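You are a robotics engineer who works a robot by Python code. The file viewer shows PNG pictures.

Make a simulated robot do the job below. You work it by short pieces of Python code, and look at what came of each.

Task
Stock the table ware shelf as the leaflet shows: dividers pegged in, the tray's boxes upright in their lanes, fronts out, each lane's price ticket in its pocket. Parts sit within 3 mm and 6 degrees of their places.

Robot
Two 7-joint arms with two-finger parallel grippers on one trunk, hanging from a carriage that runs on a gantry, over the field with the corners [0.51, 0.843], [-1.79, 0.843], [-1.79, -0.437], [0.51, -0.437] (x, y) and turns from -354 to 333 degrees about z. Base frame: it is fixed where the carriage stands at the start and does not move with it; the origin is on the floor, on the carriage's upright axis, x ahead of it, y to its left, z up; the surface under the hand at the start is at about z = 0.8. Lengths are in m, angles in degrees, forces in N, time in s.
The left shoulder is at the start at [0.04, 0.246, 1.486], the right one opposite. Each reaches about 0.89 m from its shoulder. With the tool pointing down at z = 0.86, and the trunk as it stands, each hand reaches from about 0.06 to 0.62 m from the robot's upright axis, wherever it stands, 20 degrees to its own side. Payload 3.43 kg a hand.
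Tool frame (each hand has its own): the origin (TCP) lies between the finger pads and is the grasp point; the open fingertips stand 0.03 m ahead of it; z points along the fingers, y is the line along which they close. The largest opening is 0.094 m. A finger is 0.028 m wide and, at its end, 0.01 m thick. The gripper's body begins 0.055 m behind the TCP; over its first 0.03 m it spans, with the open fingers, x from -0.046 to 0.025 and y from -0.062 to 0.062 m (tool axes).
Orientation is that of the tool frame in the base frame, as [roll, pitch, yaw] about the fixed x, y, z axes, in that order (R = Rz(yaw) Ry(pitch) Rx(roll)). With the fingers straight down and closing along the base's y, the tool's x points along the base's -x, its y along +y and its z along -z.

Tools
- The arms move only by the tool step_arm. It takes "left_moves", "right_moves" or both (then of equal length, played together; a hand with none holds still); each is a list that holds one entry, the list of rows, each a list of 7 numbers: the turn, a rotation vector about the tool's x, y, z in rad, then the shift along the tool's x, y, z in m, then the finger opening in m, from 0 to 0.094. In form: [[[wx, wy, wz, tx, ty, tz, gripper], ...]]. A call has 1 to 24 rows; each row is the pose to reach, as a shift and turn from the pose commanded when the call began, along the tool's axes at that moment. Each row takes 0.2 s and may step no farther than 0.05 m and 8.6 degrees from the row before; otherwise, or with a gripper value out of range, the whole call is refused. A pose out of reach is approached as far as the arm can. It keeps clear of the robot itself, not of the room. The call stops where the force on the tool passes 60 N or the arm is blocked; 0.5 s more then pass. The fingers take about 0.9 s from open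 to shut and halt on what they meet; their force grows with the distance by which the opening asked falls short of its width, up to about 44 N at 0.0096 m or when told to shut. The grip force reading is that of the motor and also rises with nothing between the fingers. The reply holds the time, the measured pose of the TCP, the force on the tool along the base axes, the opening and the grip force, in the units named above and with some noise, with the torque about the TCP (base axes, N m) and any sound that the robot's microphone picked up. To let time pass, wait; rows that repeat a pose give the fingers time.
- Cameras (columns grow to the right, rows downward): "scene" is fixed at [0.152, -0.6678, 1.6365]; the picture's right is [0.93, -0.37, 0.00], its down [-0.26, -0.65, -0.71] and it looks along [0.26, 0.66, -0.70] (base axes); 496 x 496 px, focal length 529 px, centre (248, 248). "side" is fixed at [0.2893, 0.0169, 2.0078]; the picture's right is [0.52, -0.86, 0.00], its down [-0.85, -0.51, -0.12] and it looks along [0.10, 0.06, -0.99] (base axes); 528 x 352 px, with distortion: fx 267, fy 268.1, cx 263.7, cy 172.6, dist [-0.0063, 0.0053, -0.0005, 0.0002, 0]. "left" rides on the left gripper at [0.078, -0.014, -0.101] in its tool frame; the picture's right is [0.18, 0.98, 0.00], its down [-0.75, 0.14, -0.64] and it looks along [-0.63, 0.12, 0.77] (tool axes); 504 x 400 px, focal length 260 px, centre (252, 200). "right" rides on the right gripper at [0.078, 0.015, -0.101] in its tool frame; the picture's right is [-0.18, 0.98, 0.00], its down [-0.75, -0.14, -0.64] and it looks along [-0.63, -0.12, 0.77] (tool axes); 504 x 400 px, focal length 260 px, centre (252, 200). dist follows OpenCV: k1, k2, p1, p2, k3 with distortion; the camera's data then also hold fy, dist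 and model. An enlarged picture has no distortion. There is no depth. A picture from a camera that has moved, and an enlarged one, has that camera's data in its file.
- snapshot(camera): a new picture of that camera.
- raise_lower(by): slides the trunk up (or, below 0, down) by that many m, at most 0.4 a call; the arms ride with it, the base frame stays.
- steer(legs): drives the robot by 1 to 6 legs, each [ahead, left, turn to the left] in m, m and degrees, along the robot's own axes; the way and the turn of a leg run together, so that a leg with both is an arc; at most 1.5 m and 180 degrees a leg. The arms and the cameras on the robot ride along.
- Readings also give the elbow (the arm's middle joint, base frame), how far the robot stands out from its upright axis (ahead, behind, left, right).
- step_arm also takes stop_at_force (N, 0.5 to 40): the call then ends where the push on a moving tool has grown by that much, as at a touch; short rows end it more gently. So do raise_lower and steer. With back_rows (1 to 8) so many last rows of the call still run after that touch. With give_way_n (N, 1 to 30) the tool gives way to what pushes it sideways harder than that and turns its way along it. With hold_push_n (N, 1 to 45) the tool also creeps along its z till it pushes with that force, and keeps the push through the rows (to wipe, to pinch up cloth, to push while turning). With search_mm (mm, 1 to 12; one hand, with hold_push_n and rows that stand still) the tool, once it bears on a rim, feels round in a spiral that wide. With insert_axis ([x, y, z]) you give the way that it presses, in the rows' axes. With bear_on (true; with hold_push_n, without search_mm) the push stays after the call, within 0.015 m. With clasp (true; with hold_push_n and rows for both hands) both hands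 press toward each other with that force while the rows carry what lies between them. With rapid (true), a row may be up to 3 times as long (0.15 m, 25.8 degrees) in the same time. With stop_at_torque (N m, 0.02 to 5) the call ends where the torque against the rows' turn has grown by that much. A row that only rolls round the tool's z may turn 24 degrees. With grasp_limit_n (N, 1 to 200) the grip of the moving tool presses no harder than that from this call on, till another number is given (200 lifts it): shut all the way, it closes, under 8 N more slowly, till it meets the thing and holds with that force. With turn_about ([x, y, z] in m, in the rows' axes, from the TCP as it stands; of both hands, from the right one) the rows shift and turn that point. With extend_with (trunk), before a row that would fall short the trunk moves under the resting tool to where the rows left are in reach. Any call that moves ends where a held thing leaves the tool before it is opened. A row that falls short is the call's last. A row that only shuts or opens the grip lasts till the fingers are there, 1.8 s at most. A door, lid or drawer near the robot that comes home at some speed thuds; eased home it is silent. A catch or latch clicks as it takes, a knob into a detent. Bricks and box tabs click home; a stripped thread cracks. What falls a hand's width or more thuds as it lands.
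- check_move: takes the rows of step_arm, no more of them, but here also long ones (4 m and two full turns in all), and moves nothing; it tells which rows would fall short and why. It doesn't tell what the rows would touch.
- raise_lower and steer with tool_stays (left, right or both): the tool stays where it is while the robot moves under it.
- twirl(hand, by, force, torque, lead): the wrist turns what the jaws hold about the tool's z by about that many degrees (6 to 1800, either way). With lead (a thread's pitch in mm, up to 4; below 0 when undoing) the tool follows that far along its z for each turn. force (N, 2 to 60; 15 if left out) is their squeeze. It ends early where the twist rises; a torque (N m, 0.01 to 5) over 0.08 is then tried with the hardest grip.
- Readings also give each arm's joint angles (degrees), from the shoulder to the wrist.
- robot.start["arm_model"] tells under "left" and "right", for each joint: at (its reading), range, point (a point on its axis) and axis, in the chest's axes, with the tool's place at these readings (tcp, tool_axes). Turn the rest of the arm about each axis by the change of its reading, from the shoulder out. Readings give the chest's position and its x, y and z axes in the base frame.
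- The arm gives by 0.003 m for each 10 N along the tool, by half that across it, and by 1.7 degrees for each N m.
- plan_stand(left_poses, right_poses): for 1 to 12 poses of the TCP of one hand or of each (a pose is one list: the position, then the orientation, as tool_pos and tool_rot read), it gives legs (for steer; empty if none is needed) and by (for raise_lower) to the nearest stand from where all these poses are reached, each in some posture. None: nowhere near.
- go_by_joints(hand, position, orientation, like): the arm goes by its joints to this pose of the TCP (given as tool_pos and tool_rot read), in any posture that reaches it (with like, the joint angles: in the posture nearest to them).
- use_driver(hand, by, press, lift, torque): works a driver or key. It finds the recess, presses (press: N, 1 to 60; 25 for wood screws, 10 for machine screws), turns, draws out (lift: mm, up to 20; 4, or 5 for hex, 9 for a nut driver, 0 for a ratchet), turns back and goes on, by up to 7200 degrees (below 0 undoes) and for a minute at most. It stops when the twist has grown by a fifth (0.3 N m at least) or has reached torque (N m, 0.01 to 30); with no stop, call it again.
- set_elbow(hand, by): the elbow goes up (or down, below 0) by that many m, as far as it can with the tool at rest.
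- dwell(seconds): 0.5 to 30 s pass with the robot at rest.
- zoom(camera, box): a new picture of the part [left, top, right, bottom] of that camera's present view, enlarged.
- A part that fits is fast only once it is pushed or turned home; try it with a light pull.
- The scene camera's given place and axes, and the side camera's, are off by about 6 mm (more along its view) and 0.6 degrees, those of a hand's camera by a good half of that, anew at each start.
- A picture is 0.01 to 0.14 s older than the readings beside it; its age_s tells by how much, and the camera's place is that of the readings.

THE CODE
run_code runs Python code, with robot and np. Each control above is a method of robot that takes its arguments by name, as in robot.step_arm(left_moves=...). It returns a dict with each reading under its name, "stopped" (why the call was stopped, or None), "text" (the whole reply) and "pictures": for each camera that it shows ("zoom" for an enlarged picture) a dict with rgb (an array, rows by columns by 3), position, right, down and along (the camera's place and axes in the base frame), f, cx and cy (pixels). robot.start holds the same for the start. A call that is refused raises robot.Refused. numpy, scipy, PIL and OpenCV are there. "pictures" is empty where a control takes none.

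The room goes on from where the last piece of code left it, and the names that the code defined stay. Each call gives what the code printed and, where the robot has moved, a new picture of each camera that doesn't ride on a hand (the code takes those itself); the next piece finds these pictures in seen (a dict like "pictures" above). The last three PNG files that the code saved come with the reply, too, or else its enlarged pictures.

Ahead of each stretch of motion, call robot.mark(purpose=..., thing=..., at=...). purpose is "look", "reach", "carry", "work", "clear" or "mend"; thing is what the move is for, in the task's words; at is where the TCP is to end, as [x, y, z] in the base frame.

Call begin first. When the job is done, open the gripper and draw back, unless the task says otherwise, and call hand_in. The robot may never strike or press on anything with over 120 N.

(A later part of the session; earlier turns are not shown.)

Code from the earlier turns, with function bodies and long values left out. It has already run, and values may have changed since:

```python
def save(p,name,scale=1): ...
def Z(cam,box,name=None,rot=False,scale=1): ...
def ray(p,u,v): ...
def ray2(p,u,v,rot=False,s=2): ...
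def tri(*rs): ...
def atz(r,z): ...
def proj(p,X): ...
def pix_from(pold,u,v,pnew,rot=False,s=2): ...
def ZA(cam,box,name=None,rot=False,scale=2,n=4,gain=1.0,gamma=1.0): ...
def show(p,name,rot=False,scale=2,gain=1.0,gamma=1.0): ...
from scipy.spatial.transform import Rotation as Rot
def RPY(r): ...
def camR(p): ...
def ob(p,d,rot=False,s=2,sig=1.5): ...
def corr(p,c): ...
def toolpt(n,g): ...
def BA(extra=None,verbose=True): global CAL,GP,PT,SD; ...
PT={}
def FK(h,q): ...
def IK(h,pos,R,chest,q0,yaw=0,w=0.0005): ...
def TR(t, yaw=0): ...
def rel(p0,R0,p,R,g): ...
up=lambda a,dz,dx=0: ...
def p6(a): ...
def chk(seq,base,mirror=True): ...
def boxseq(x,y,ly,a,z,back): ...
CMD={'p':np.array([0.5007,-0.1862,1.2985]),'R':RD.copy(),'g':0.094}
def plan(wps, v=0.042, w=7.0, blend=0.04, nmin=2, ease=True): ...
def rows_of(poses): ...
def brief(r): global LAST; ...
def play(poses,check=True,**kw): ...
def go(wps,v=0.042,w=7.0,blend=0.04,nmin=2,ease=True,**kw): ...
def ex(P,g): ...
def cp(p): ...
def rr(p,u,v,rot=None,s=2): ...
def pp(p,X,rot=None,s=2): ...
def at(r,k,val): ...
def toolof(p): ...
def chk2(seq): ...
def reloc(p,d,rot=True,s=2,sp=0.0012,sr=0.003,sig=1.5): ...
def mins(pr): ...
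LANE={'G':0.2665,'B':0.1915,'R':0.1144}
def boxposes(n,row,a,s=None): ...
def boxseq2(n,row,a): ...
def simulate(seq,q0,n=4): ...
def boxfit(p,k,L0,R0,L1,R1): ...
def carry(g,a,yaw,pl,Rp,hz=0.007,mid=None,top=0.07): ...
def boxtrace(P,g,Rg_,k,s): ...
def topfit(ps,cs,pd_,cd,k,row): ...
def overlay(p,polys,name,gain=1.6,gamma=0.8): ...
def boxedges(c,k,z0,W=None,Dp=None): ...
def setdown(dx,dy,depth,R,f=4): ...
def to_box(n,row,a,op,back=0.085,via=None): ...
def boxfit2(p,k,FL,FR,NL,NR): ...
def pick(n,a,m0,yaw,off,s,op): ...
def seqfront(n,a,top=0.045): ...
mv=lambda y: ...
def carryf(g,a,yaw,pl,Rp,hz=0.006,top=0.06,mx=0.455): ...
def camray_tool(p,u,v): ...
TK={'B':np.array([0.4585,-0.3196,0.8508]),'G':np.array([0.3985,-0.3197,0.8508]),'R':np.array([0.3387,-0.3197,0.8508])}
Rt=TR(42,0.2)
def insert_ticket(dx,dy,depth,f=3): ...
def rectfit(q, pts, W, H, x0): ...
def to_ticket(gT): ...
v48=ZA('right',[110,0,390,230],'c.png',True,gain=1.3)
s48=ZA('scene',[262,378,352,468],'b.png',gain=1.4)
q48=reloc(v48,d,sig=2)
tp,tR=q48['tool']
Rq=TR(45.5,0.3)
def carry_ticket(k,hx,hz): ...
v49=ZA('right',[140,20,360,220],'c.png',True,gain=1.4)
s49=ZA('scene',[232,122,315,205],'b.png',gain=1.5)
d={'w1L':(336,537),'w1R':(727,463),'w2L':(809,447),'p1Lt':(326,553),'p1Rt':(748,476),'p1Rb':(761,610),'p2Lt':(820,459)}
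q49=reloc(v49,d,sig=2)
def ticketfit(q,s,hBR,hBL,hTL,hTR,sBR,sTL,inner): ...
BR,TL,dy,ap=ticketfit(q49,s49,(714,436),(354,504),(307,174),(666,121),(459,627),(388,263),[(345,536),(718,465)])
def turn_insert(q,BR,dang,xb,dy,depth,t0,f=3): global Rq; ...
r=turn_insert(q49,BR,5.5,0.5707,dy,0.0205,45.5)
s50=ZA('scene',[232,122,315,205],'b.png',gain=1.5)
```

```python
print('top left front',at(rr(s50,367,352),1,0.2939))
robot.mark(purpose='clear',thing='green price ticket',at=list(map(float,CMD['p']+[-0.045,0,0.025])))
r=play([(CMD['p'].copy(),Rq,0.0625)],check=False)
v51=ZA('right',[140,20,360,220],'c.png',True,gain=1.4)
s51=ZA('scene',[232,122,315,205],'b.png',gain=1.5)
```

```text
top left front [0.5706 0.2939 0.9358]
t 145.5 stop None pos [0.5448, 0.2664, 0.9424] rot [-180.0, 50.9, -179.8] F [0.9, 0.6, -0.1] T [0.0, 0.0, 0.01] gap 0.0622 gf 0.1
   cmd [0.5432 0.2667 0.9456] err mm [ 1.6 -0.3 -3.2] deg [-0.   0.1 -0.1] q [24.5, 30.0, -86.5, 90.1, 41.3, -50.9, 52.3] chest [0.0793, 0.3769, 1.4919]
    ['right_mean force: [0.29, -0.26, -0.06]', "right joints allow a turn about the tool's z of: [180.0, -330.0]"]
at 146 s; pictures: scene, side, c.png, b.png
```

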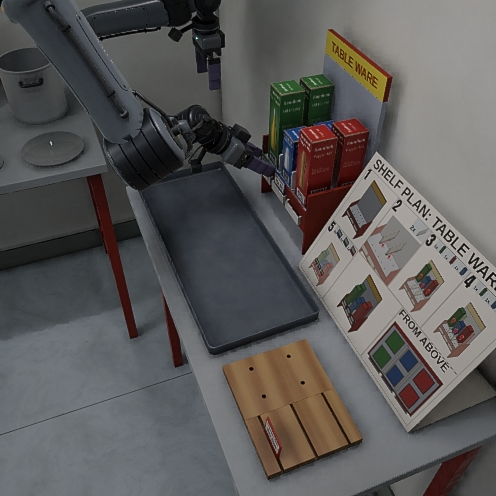

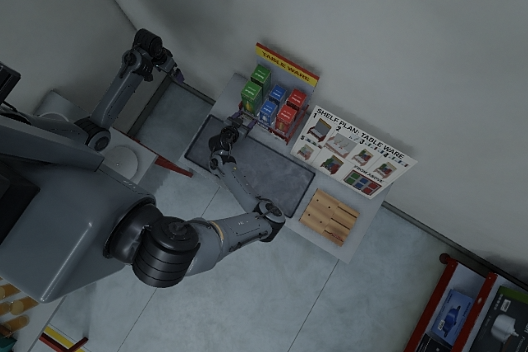

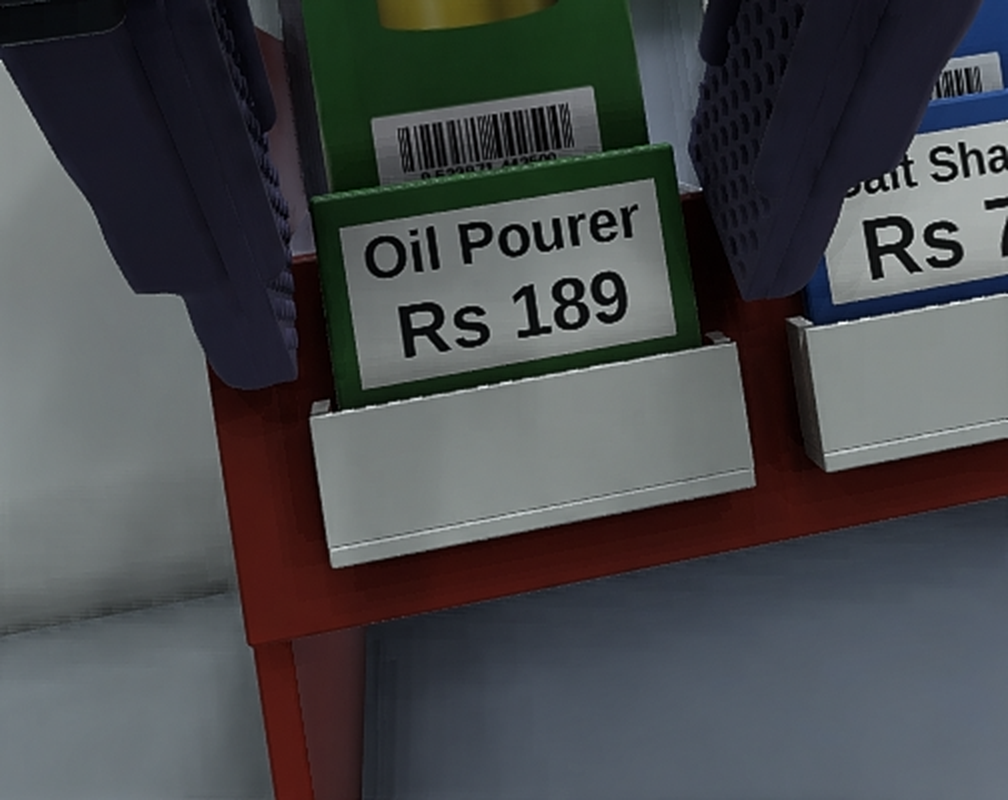

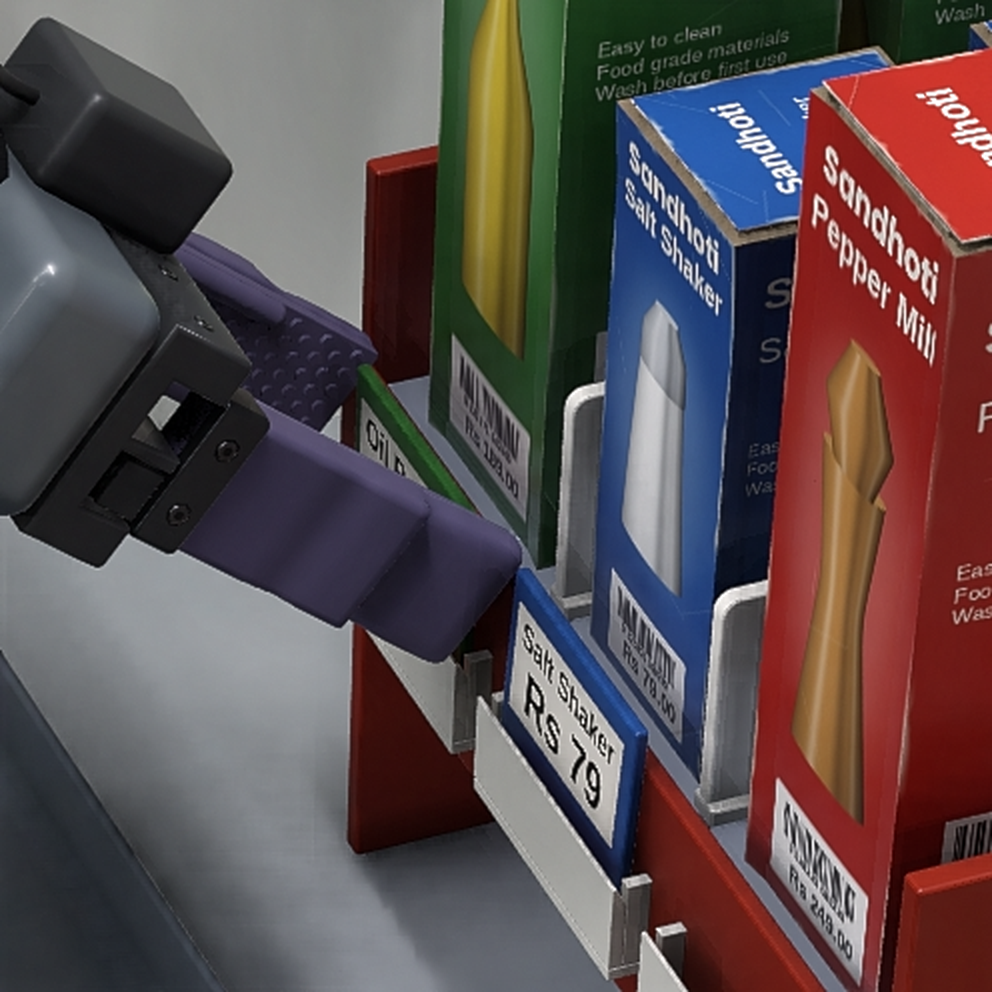

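```python
d={'w1L':(320,407),'w1R':(717,338),'w2L':(799,323),'p1Lt':(310,419),'p1Rt':(736,342),'p1Rb':(755,486),'p2Lt':(808,328)}
q51=reloc(v51,d,sig=2)
TL,e=tri(ray2(q51,311,200,True),rr(s51,358,371)); print('TL',TL,e)
print('mouth',at(rr(s51,459,661),1,TL[1]-0.055))
assert TL[0]>0.5672 and TL[2]<0.9345
tkoff=np.array([-0.0236,0,0.0080])
gT=TK['R']+tkoff+[0.002,-0.0012,0.0025]
robot.mark(purpose='reach',thing='red price ticket',at=list(map(float,gT)))
p1=CMD['p']+[-0.045,0,0.025]
P1=plan([(p1,Rq,CMD['g']),(np.array([0.39,-0.03,0.985]),TR(45),0.072),(gT-Rt[:,2]*0.09,Rt,0.072),(gT-Rt[:,2]*0.035,Rt,0.072)],blend=[0.025,0.1,0.03],v=0.044)
r=play(P1); print(r['right_elbow'])
v52=ZA('right',[110,0,390,230],'c.png',True,gain=1.3)
s52=ZA('scene',[232,122,315,205],'b.png',gain=1.5)
```

```text
reloc shift mm [-1.28  0.3  -0.56] deg [ 0.07  0.05 -0.02] rms 0.81 | tool [0.5428 0.2663 0.9418] tool-cmd [-0.4 -0.4 -3.8] [ 0.04  0.16 -0.27]
TL [0.5685 0.2933 0.9325] [np.float64(0.3), np.float64(0.3)]
mouth [0.568  0.2383 0.8997]
t 149.7 stop None pos [0.2926, -0.3193, 0.885] rot [180.0, 42.0, -179.7] F [0.4, 0.1, -0.5] T [-0.04, -0.05, -0.02] gap 0.071 gf 0.0
   cmd [ 0.2937 -0.321   0.8873] err mm [-1.1  1.7 -2.3] deg [0.  0.  0.1] q [3.7, 67.4, -99.9, 45.7, 48.8, 12.1, 108.8] chest [0.0798, 0.3762, 1.4876]
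    ["right joints allow a turn about the tool's z of: [360.0, -300.0]"]
[0.1246, -0.1713, 1.3286]
at 150 s; pictures: scene, side, c.png, b.png
```

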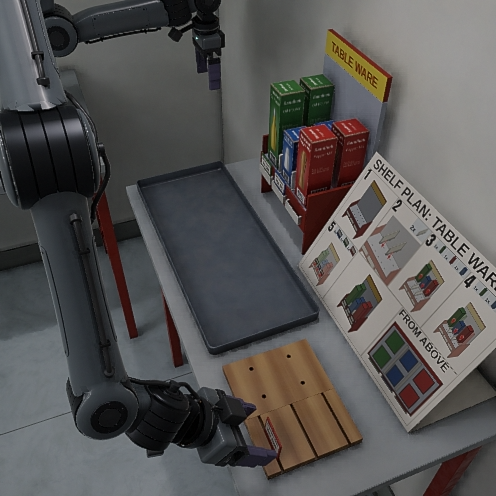

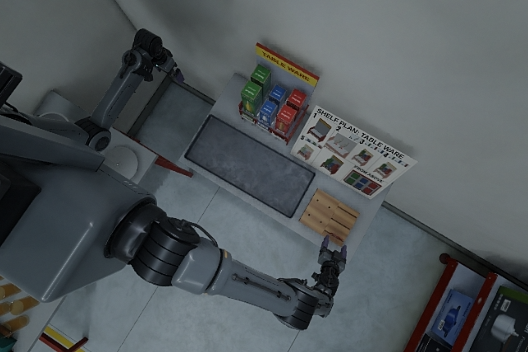

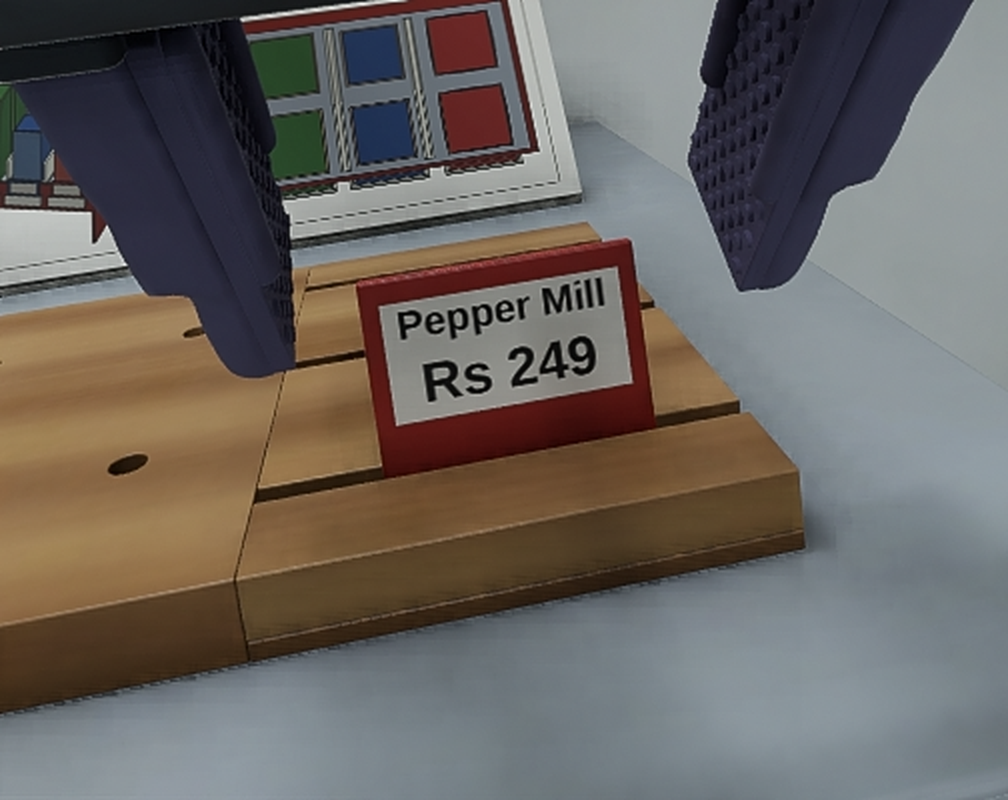

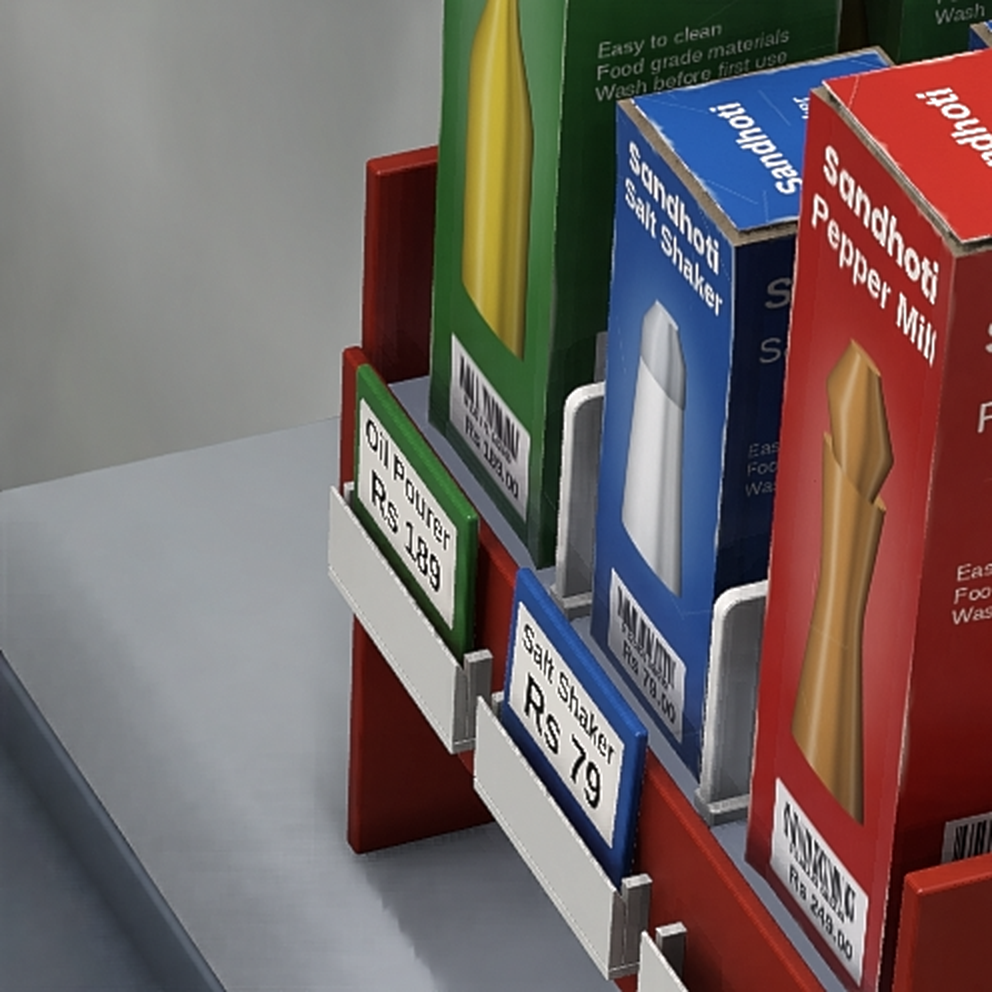

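```python
import inspect
print(CMD, LAST.keys() if hasattr(LAST,'keys') else LAST)
print({k:np.round(v,4) for k,v in PT.items()})
v52=ZA('right',[110,0,390,230],'c.png',True)
```

```text
{'p': array([ 0.2937, -0.321 ,  0.8873]), 'R': array([[-0.7431, -0.0035,  0.6691],
       [-0.0026,  1.    ,  0.0023],
       [-0.6691,  0.    , -0.7431]]), 'g': 0.072} dict_keys(['stopped', 'text', 'time', 'left_tool_pos', 'left_tool_rot', 'left_force', 'left_ft_torque', 'left_finger_gap', 'left_grasp_force', 'left_joint angles', 'left_elbow', 'right_tool_pos', 'right_tool_rot', 'right_force', 'right_ft_torque', 'right_finger_gap', 'right_grasp_force', 'right_joint angles', 'right_elbow', "right joints allow a turn about the tool's z of", 'trunk travel left (down, up)', 'robot x, y, heading', 'stands out', 'chest position', 'chest axes', 'pictures'])
{'B1FL': array([0.458 , 0.4158, 0.8533]), 'B1FR': array([0.4617, 0.3681, 0.8531]), 'B1NL': array([0.3399, 0.4056, 0.8535]), 'B2FL': array([0.4696, 0.0502, 0.8532]), 'B2FR': array([0.4683, 0.0017, 0.8531]), 'B2NL': array([0.3517, 0.0548, 0.8535]), 'B2NR': array([0.3492, 0.0053, 0.8532]), 'G1FL': array([0.4985, 0.242 , 0.857 ]), 'G1FR': array([0.5014, 0.1872, 0.8573]), 'G1NL': array([0.3105, 0.2327, 0.8571]), 'G1NR': array([0.3137, 0.1794, 0.8569]), 'G2FL': array([ 0.5056, -0.0287,  0.857 ]), 'G2FR': array([ 0.5069, -0.0837,  0.8565]), 'G2NL': array([ 0.3178, -0.0309,  0.8571]), 'G2NR': array([ 0.3184, -0.0849,  0.857 ]), 'R1FL': array([0.4846, 0.3175, 0.8581]), 'R1FR': array([0.4855, 0.2663, 0.8577]), 'R1NL': array([0.3217, 0.3205, 0.8578]), 'R2FL': array([0.4871, 0.1542, 0.8576]), 'R2FR': array([0.491 , 0.1017, 0.8577]), 'R2NL': array([0.3242, 0.1443, 0.858 ]), 'R2NR': array([0.3277, 0.0914, 0.8579]), 'bdFL': array([ 0.4784, -0.1522,  0.8128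]), 'bdFM': array([ 0.478 , -0.2669,  0.8127]), 'bdFR': array([ 0.4784, -0.3663,  0.8128]), 'bdNL': array([ 0.3096, -0.1527,  0.8128]), 'bdNM': array([ 0.3097, -0.267 ,  0.8128]), 'bdNR': array([ 0.3094, -0.3668,  0.8127]), 'd1F': array([ 0.4577, -0.1764,  0.8625]), 'd1N': array([ 0.33  , -0.1765,  0.8626]), 'd2F': array([ 0.4578, -0.2361,  0.8621]), 'd2N': array([ 0.3298, -0.2364,  0.8625]), 'floorBL': array([0.7163, 0.307 , 0.9171]), 'hB1': array([0.6838, 0.2595, 0.9171]), 'hB2': array([0.6839, 0.2256, 0.9172]), 'hB3': array([0.6839, 0.1915, 0.9172]), 'hB4': array([0.684 , 0.1576, 0.9171]), 'hB5': array([0.6839, 0.1235, 0.9172]), 'hF1': array([0.6087, 0.2593, 0.9171]), 'hF2': array([0.6089, 0.2256, 0.9172]), 'hF3': array([0.6089, 0.1915, 0.9172]), 'hF4': array([0.609 , 0.1576, 0.9171]), 'hF5': array([0.609 , 0.1235, 0.9171]), 'p1Lt': array([0.5656, 0.2979, 0.9024]), 'p1Rb': array([0.5656, 0.2344, 0.8807]), 'p1Rt': array([0.566 , 0.2342, 0.9018]), 'p2Lt': array([0.5657, 0.2235, 0.902 ]), 'p2Rb': array([0.5656, 0.1596, 0.8809]), 'p3Rb': array([0.5662, 0.0826, 0.8805]), 'p3Rt': array([0.5659, 0.0826, 0.9017]), 'sl1a': array([ 0.3316, -0.2668,  0.8128]), 'sl1b': array([ 0.3365, -0.2667,  0.8128]), 'sl2a': array([ 0.3918, -0.2667,  0.8128]), 'sl2b': array([ 0.3963, -0.2668,  0.8129]), 'sl3a': array([ 0.4515, -0.2669,  0.8129]), 'sl3b': array([ 0.4563, -0.267 ,  0.8129]), 'tB_L': array([ 0.4589, -0.2925,  0.8504]), 'tB_R': array([ 0.4582, -0.3467,  0.8506]), 'tG_L': array([ 0.3985, -0.2926,  0.851 ]), 'tG_R': array([ 0.3985, -0.3468,  0.8502]), 'tR_L': array([ 0.3388, -0.2926,  0.8509]), 'tR_R': array([ 0.3387, -0.3468,  0.8505]), 'w1L': array([0.5708, 0.2969, 0.9021]), 'w1R': array([0.5708, 0.2356, 0.9021]), 'w2L': array([0.5709, 0.2221, 0.902 ]), 'w2R': array([0.571 , 0.1607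, 0.902 ]), 'w3L': array([0.5709, 0.1454, 0.9019]), 'w3R': array([0.5709, 0.084 , 0.9019]), 'f1FR': array([ 0.4583, -0.1808,  0.8165]), 'f2FL': array([ 0.4581, -0.233 ,  0.8171]), 'f2NR': array([ 0.3288, -0.2403,  0.8164]), 'g2FRb': array([ 0.5047, -0.0853,  0.8032]), 'lB2': array([ 0.4561, -0.3438,  0.8462]), 'lB3': array([ 0.454 , -0.3435,  0.8225]), 'lG1': array([ 0.3963, -0.2955,  0.8462]), 'lG2': array([ 0.3963, -0.3439,  0.8458]), 'lG3': array([ 0.394 , -0.3436,  0.8229]), 'lG4': array([ 0.394 , -0.2954,  0.8227]), 'lR1': array([ 0.3365, -0.2956,  0.8457]), 'lR2': array([ 0.3365, -0.3439,  0.8458]), 'lR3': array([ 0.3338, -0.344 ,  0.8232]), 'lR4': array([ 0.3338, -0.2949,  0.824 ]), 'se1a': array([ 0.3312, -0.3662,  0.8128]), 'se1b': array([ 0.3368, -0.3663,  0.8127]), 'se2a': array([ 0.3914, -0.3662,  0.8128]), 'se2b': array([ 0.3967, -0.3663,  0.8127]), 'se3a': array([ 0.451 , -0.3663,  0.8128]), 'se3b': array([ 0.4562, -0.3663,  0.8127]), 'floorBR': array([0.7155, 0.0742, 0.9174]), 'footL': array([0.5785, 0.3101, 0.7969])}
at 150 s; pictures: c.png
```

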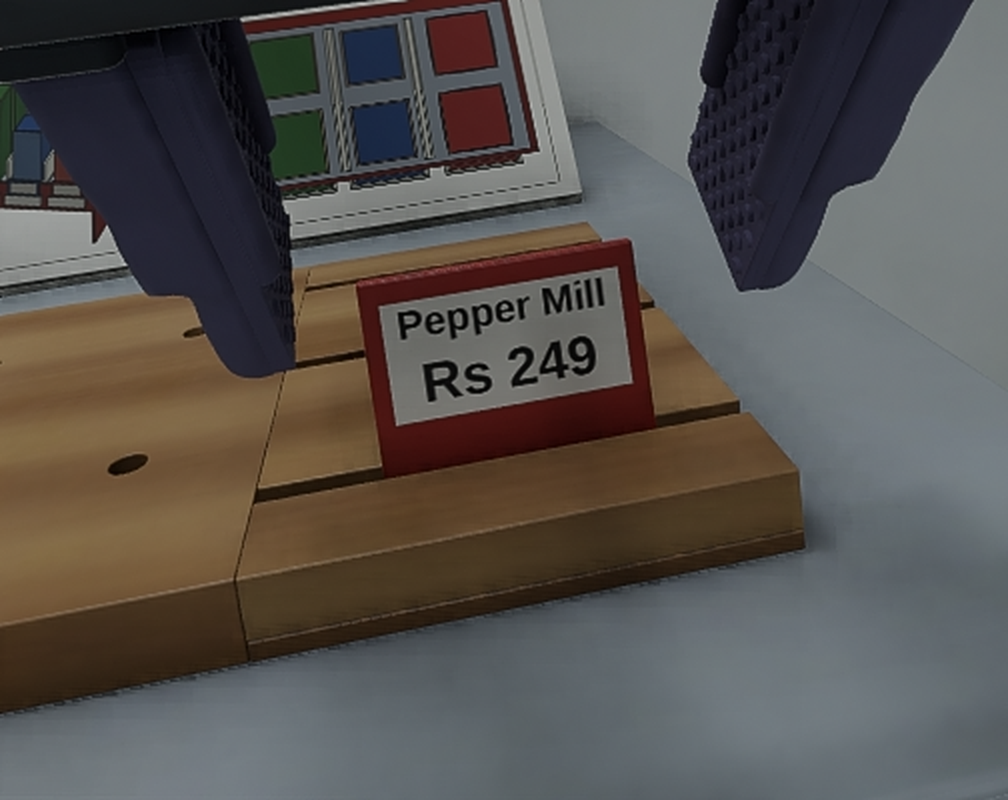

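```python
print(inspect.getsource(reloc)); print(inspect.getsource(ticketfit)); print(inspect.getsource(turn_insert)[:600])
d=dict(lR1=(379,307),lR2=(618,266),lR3=(633,383),lR4=(396,426),bdNM=(235,580),bdNR=(798,470),sl1b=(257,489),sl1a=(254,503),se1b=(739,400),se1a=(749,412),bdFR=(588,222))
q=reloc(v52,d,sig=2); off=q['tool'][0]-CMD['p']; print('off',off)
gT=TK['R']+tkoff-off; print(gT)
for uv in [(357,287),(632,244)]: print(at(ray2(q,*uv,True),2,0.8506), at(ray2(q,*uv,True),0,0.3372))
tR=q['tool'][1]; print(tR, Rt)
print('apex',TK['R']+tkoff+tR@np.array([-0.0127,0,0.0327])-TK['R'])
```

```text
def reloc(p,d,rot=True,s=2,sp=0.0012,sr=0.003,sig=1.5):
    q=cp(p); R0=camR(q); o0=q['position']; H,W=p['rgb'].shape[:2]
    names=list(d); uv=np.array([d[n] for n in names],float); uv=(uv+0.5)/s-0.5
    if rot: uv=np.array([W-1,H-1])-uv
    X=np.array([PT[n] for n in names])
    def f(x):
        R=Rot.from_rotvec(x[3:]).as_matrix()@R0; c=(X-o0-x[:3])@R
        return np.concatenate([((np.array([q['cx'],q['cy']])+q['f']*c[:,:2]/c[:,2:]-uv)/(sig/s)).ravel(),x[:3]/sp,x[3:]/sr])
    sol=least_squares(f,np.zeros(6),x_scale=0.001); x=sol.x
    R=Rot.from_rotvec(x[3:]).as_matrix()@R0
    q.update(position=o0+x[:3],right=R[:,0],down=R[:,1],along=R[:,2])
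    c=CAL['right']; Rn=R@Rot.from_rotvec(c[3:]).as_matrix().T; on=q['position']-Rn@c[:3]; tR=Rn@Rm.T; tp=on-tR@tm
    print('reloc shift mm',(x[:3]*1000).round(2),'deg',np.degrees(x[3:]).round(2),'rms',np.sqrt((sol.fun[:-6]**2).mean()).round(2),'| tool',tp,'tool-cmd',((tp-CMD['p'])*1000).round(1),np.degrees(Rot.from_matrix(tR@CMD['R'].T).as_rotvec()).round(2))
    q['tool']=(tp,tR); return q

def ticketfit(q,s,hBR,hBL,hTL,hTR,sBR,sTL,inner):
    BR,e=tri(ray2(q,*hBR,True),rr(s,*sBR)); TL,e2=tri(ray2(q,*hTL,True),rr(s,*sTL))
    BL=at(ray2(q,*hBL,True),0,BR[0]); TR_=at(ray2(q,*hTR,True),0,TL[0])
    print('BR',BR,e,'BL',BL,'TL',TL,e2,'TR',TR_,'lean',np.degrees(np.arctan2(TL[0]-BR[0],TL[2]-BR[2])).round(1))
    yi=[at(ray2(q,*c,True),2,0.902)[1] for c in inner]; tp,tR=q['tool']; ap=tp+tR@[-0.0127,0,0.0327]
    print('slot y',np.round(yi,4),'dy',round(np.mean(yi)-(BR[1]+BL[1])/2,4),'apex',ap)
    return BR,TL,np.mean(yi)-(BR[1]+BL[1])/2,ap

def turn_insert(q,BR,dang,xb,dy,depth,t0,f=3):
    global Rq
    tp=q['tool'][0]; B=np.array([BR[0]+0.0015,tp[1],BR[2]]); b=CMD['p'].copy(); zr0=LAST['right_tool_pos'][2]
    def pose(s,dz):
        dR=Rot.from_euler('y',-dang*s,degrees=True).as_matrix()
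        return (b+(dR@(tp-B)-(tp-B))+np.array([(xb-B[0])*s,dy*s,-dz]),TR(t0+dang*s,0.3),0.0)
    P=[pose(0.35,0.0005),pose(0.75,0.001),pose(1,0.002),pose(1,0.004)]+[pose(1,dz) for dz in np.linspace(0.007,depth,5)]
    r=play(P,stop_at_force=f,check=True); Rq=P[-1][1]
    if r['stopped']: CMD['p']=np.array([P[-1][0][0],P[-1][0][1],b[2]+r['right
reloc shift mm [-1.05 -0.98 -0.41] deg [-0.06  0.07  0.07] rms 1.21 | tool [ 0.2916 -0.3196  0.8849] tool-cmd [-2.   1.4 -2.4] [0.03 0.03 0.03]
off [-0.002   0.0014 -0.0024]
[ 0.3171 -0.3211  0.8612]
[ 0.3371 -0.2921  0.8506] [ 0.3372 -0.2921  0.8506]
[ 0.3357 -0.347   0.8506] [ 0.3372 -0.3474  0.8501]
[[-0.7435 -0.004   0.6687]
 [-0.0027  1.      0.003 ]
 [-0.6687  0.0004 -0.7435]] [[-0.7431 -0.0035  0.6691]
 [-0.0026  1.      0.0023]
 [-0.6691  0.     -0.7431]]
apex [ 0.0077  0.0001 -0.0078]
at 150 s; pictures: none, as the robot has not moved
```

```python
gT=gT+np.array([0.0012,0,-0.0003])
robot.mark(purpose='reach',thing='red price ticket',at=[round(float(x),4) for x in gT])
r=go([(gT,Rt,0.070)],v=0.018)
v53=ZA('right',[110,0,390,230],'c.png',True)
```

```text
t 151.1 stop None pos [0.3168, -0.3201, 0.8585] rot [179.9, 42.0, 179.9] F [-0.5, 0.6, 0.7] T [0.0, 0.02, -0.01] gap 0.0701 gf 0.0
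   cmd [ 0.3183 -0.3211  0.8609] err mm [-1.5  1.  -2.4] deg [ 0.07  0.   -0.23] q [4.0, 58.6, -96.9, 31.5, 46.4, 17.1, 112.1] chest [0.0808, 0.3762, 1.4891]
    ["right joints allow a turn about the tool's z of: [220.0, -320.0]"]
at 151 s; pictures: scene, side, c.png
```

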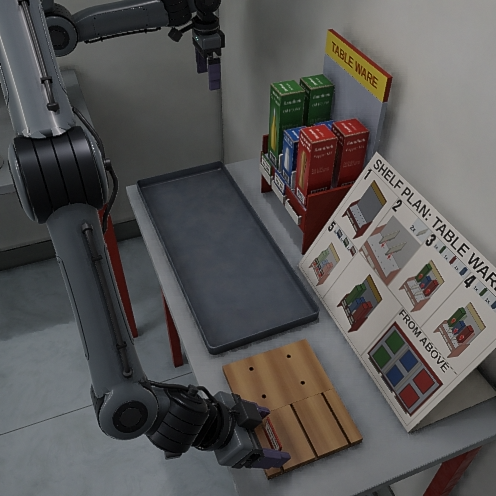

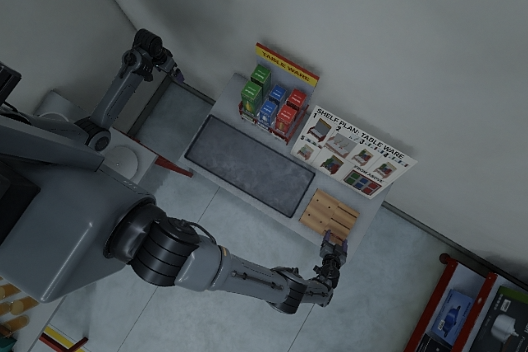

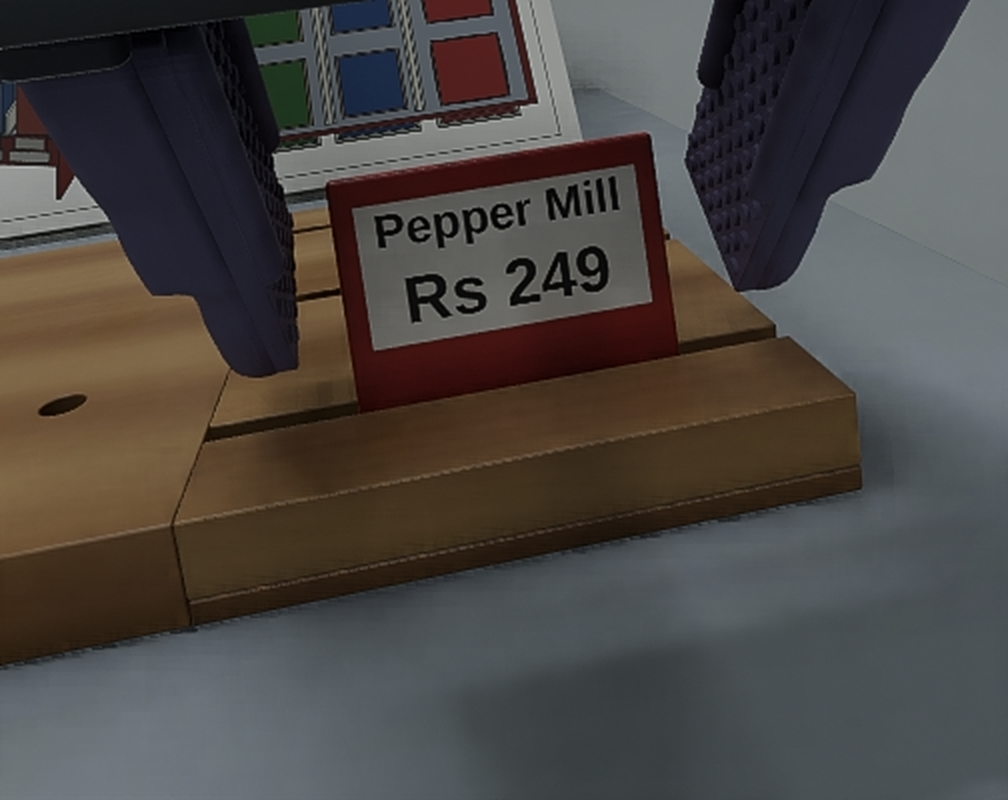

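```python
d=dict(lR1=(352,209),lR2=(635,164),lR3=(652,302),lR4=(373,351),bdNM=(173,524),bdNR=(855,393),sl1b=(209,428),sl1a=(204,443),se1b=(775,324),se1a=(788,337))
q=reloc(v53,d,sig=2); tp,tR=q['tool']; print('apex',tp+tR@np.array([-0.0127,0,0.0327])-TK['R'])
```

```text
reloc shift mm [-0.86 -0.17  0.63] deg [ 0.03 -0.03 -0.01] rms 1.44 | tool [ 0.3155 -0.3202  0.8589] tool-cmd [-2.9  1.  -2. ] [ 0.17  0.02 -0.18]
apex [ 0.0081 -0.0004 -0.0077]
at 151 s; pictures: none, as the robot has not moved
```

```python
r=play([(CMD['p'].copy(),Rt,0.0)],check=False,grasp_limit_n=16)
v54=ZA('right',[110,0,390,230],'c.png',True)
```

```text
t 152.8 stop None pos [0.3173, -0.3202, 0.8577] rot [180.0, 42.0, -180.0] F [-1.1, 0.6, -0.1] T [-0.01, -0.03, -0.01] gap 0.0552 gf 12.9
   cmd [ 0.3183 -0.3211  0.8609] err mm [-1.   0.9 -3.2] deg [ 0.  -0.  -0.2] q [4.0, 58.5, -96.7, 31.2, 46.2, 17.2, 112.1] chest [0.0808, 0.3762, 1.4891]
    ['right_mean force: [-0.08, 0.23, -0.17]', "right joints allow a turn about the tool's z of: [220.0, -320.0]"]
at 153 s; pictures: scene, side, c.png
```

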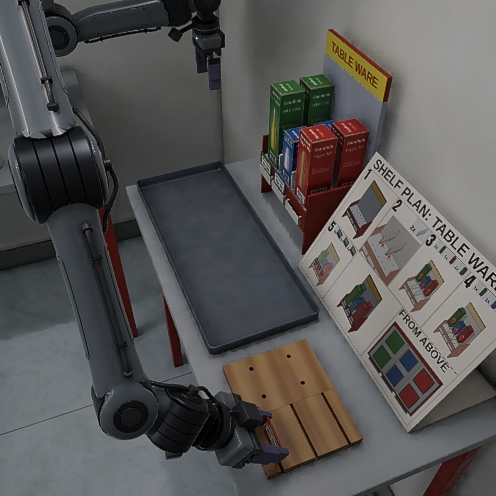

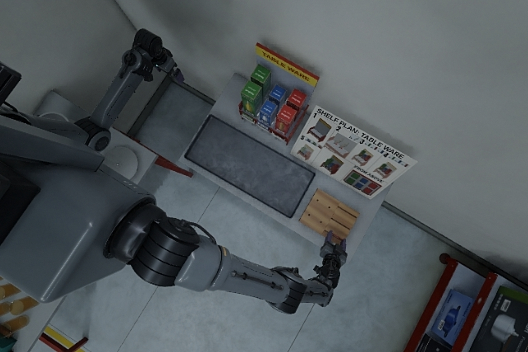

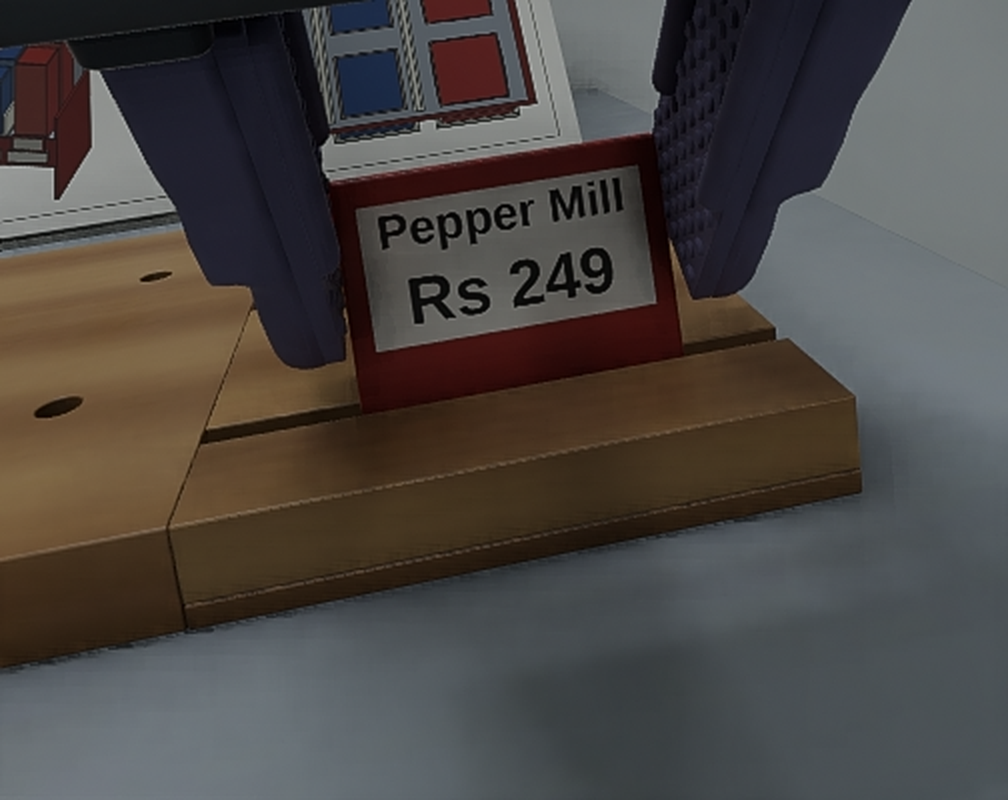

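```python
Rq=TR(46,0.3)
P=carry_ticket('R',0.546,0.9685)
for p in P: print(np.round(p[0],3))
r=play(P)
v55=ZA('right',[140,20,360,220],'c.png',True,gain=1.4)
s55=ZA('scene',[255,155,338,238],'s.png',False,gain=1.4)
```

```text
18
[ 0.319 -0.321  0.865]
[ 0.32  -0.321  0.873]
[ 0.32  -0.321  0.881]
[ 0.326 -0.318  0.919]
[ 0.343 -0.292  0.943]
[ 0.362 -0.259  0.951]
[ 0.381 -0.225  0.96 ]
[ 0.4   -0.192  0.968]
[ 0.418 -0.157  0.976]
[ 0.435 -0.122  0.981]
[ 0.451 -0.086  0.985]
[ 0.465 -0.049  0.986]
[ 0.476 -0.011  0.986]
[0.487 0.027 0.984]
[0.498 0.064 0.982]
[0.512 0.101 0.98 ]
[0.535 0.112 0.972]
[0.546 0.114 0.968]
t 156.9 stop None pos [0.5462, 0.1139, 0.9656] rot [179.6, 45.7, 179.9] F [-0.9, -0.9, 0.2] T [0.01, 0.0, 0.02] gap 0.0552 gf 12.9
   cmd [0.546  0.1139 0.9685] err mm [ 0.2  0.  -2.9] deg [ 0.28  0.3  -0.11] q [34.2, 54.8, -90.3, 101.8, 16.9, -45.5, 77.9] chest [0.0794, 0.3762, 1.4913]
    ["right joints allow a turn about the tool's z of: [180.0, -280.0]"]
at 157 s; pictures: scene, side, c.png, s.png
```

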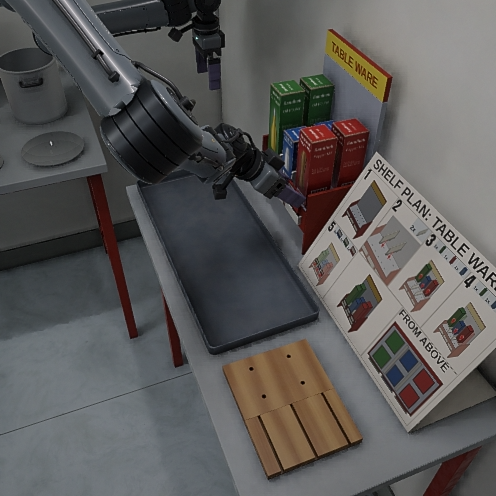

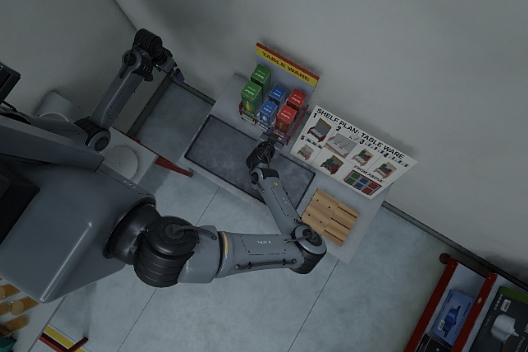

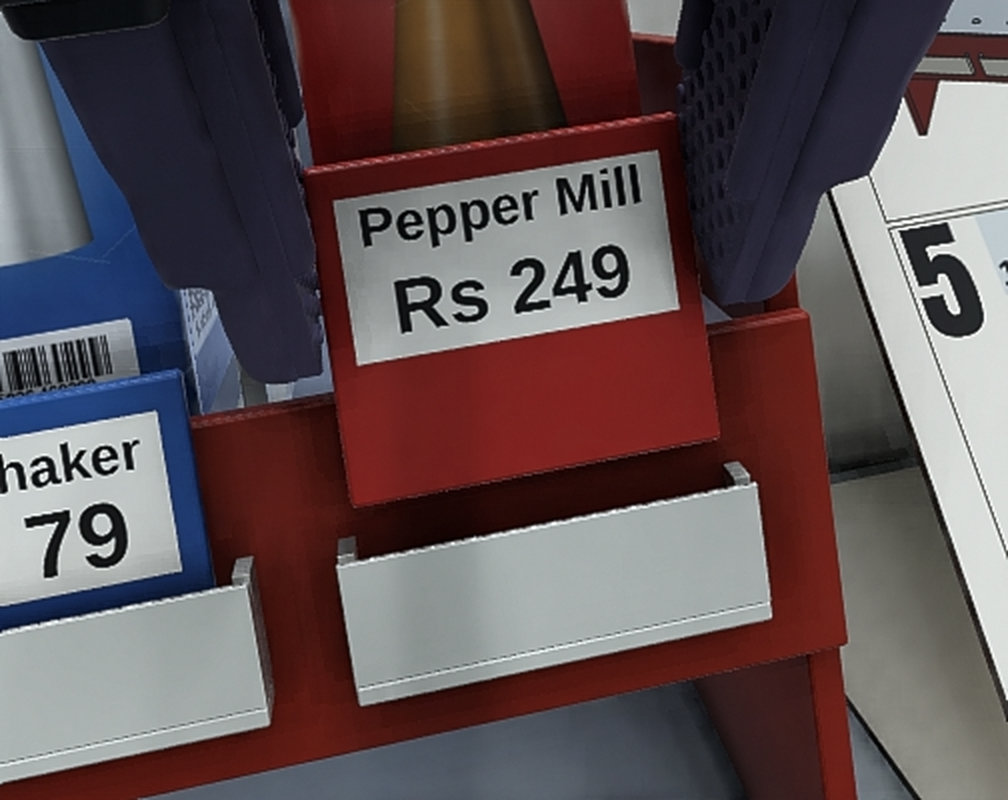

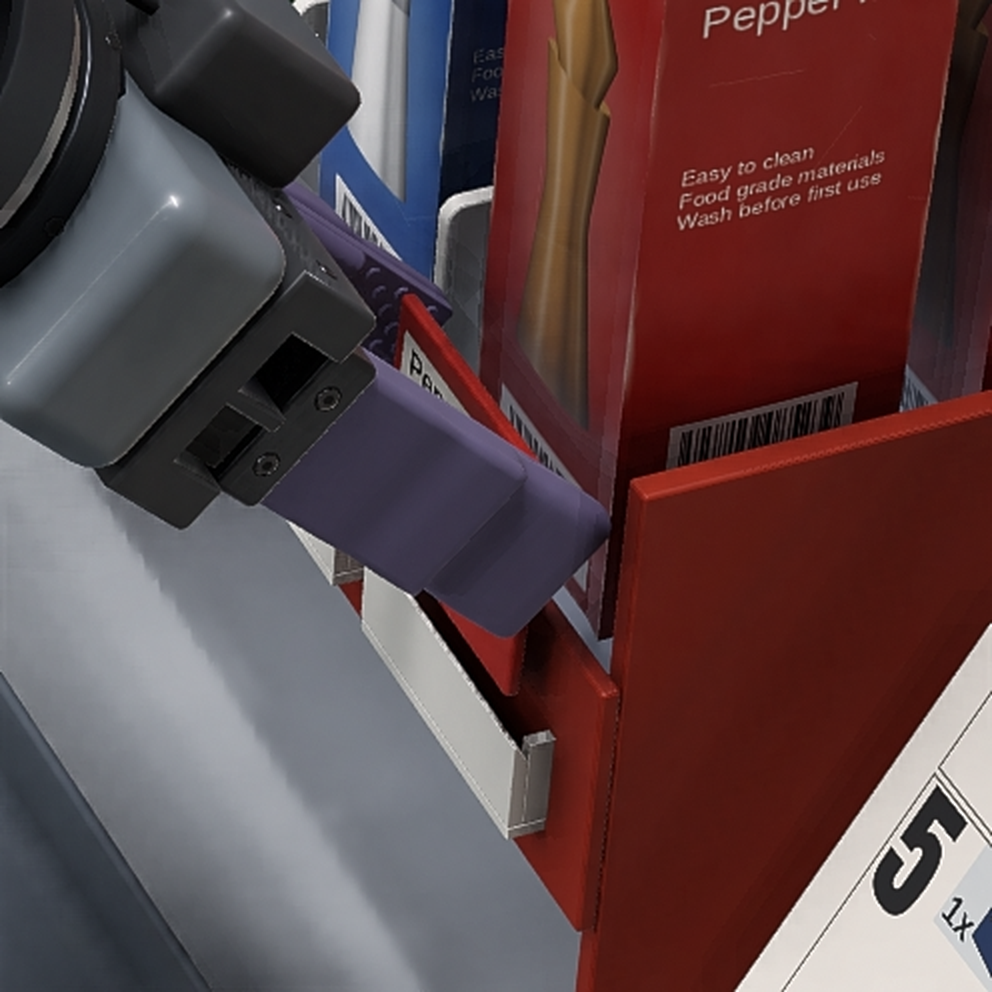

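```python
d=dict(w2R=(243,570),w3L=(346,550),w3R=(738,474),p2Rb=(271,724),p3Rt=(757,484),p3Rb=(772,617))
q=reloc(v55,d,sig=2)
BR,TL,dy,ap=ticketfit(q,s55,(719,438),(353,506),(306,173),(676,118),(508,695),(403,298),[(355,549),(729,476)])
for n in ['p3Rt','p3Rb','w3R']: print(n,PT[n])
print(at(rr(s55,509,838),1,0.0826), at(rr(s55,510,757),1,0.0826), at(rr(s55,538,739),1,0.084))
print('wall corner',at(rr(s55,632,480),2,0.967), at(rr(s55,640,497),2,0.967))
from PIL import Image
a=Image.open('s.png').crop((440,620,640,860)).resize((800,960),Image.LANCZOS); a.save('s2.png')
```

```text
reloc shift mm [-0.91 -0.03 -0.85] deg [ 0.04  0.07 -0.03] rms 0.55 | tool [0.5457 0.1149 0.9667] tool-cmd [-0.3  1.  -1.8] [ 0.39  0.36 -0.04]
BR [0.566  0.0876 0.9104] [np.float64(0.0), np.float64(0.0)] BL [0.566  0.1429 0.9108] TL [0.5671 0.1421 0.9599] [np.float64(0.1), np.float64(0.1)] TR [0.5671 0.0876 0.9595] lean 1.3
slot y [0.1441 0.0856] dy -0.0004 apex [0.578  0.1152 0.9529]
p3Rt [0.5659 0.0826 0.9017]
p3Rb [0.5662 0.0826 0.8805]
w3R [0.5709 0.084  0.9019]
[0.5662 0.0826 0.8804] [0.5649 0.0826 0.9002] [0.571  0.084  0.9015]
wall corner [0.5779 0.0725 0.967 ] [0.5771 0.0678 0.967 ]
at 157 s; pictures: s2.png
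```

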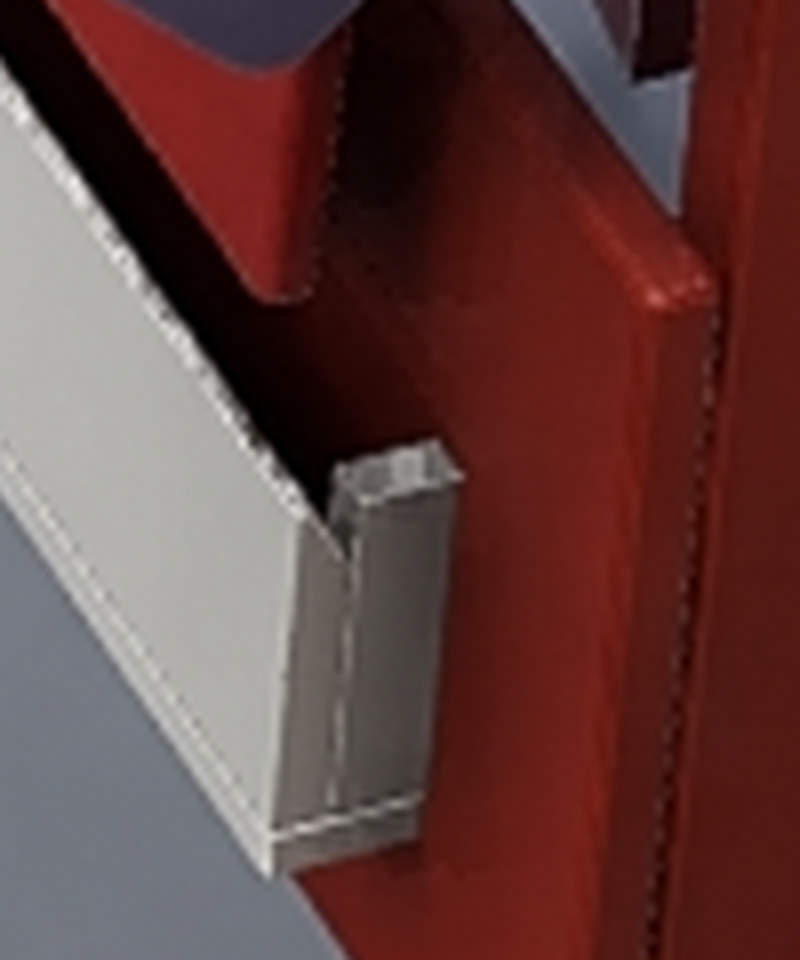

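```python
robot.mark(purpose='carry',thing='red price ticket',at=[0.549,0.1135,0.95])
r=turn_insert(q,BR,-0.3,0.5707,dy,0.0182,46)
v56=ZA('right',[140,20,360,220],'c.png',True,gain=1.4)
s56=ZA('scene',[255,155,338,238],'s.png',False,gain=1.4)
```

```text
t 159.2 stop None pos [0.5501, 0.113, 0.9473] rot [179.9, 45.6, -180.0] F [1.7, 0.0, 0.3] T [0.0, -0.13, -0.05] gap 0.0552 gf 13.2
   cmd [0.5495 0.1135 0.9504] err mm [ 0.6 -0.5 -3.1] deg [ 0.07  0.1  -0.23] q [33.2, 52.5, -90.2, 97.7, 17.5, -43.9, 77.9] chest [0.0797, 0.3762, 1.4913]
    ["right joints allow a turn about the tool's z of: [180.0, -290.0]"]
at 159 s; pictures: scene, side, c.png, s.png
```

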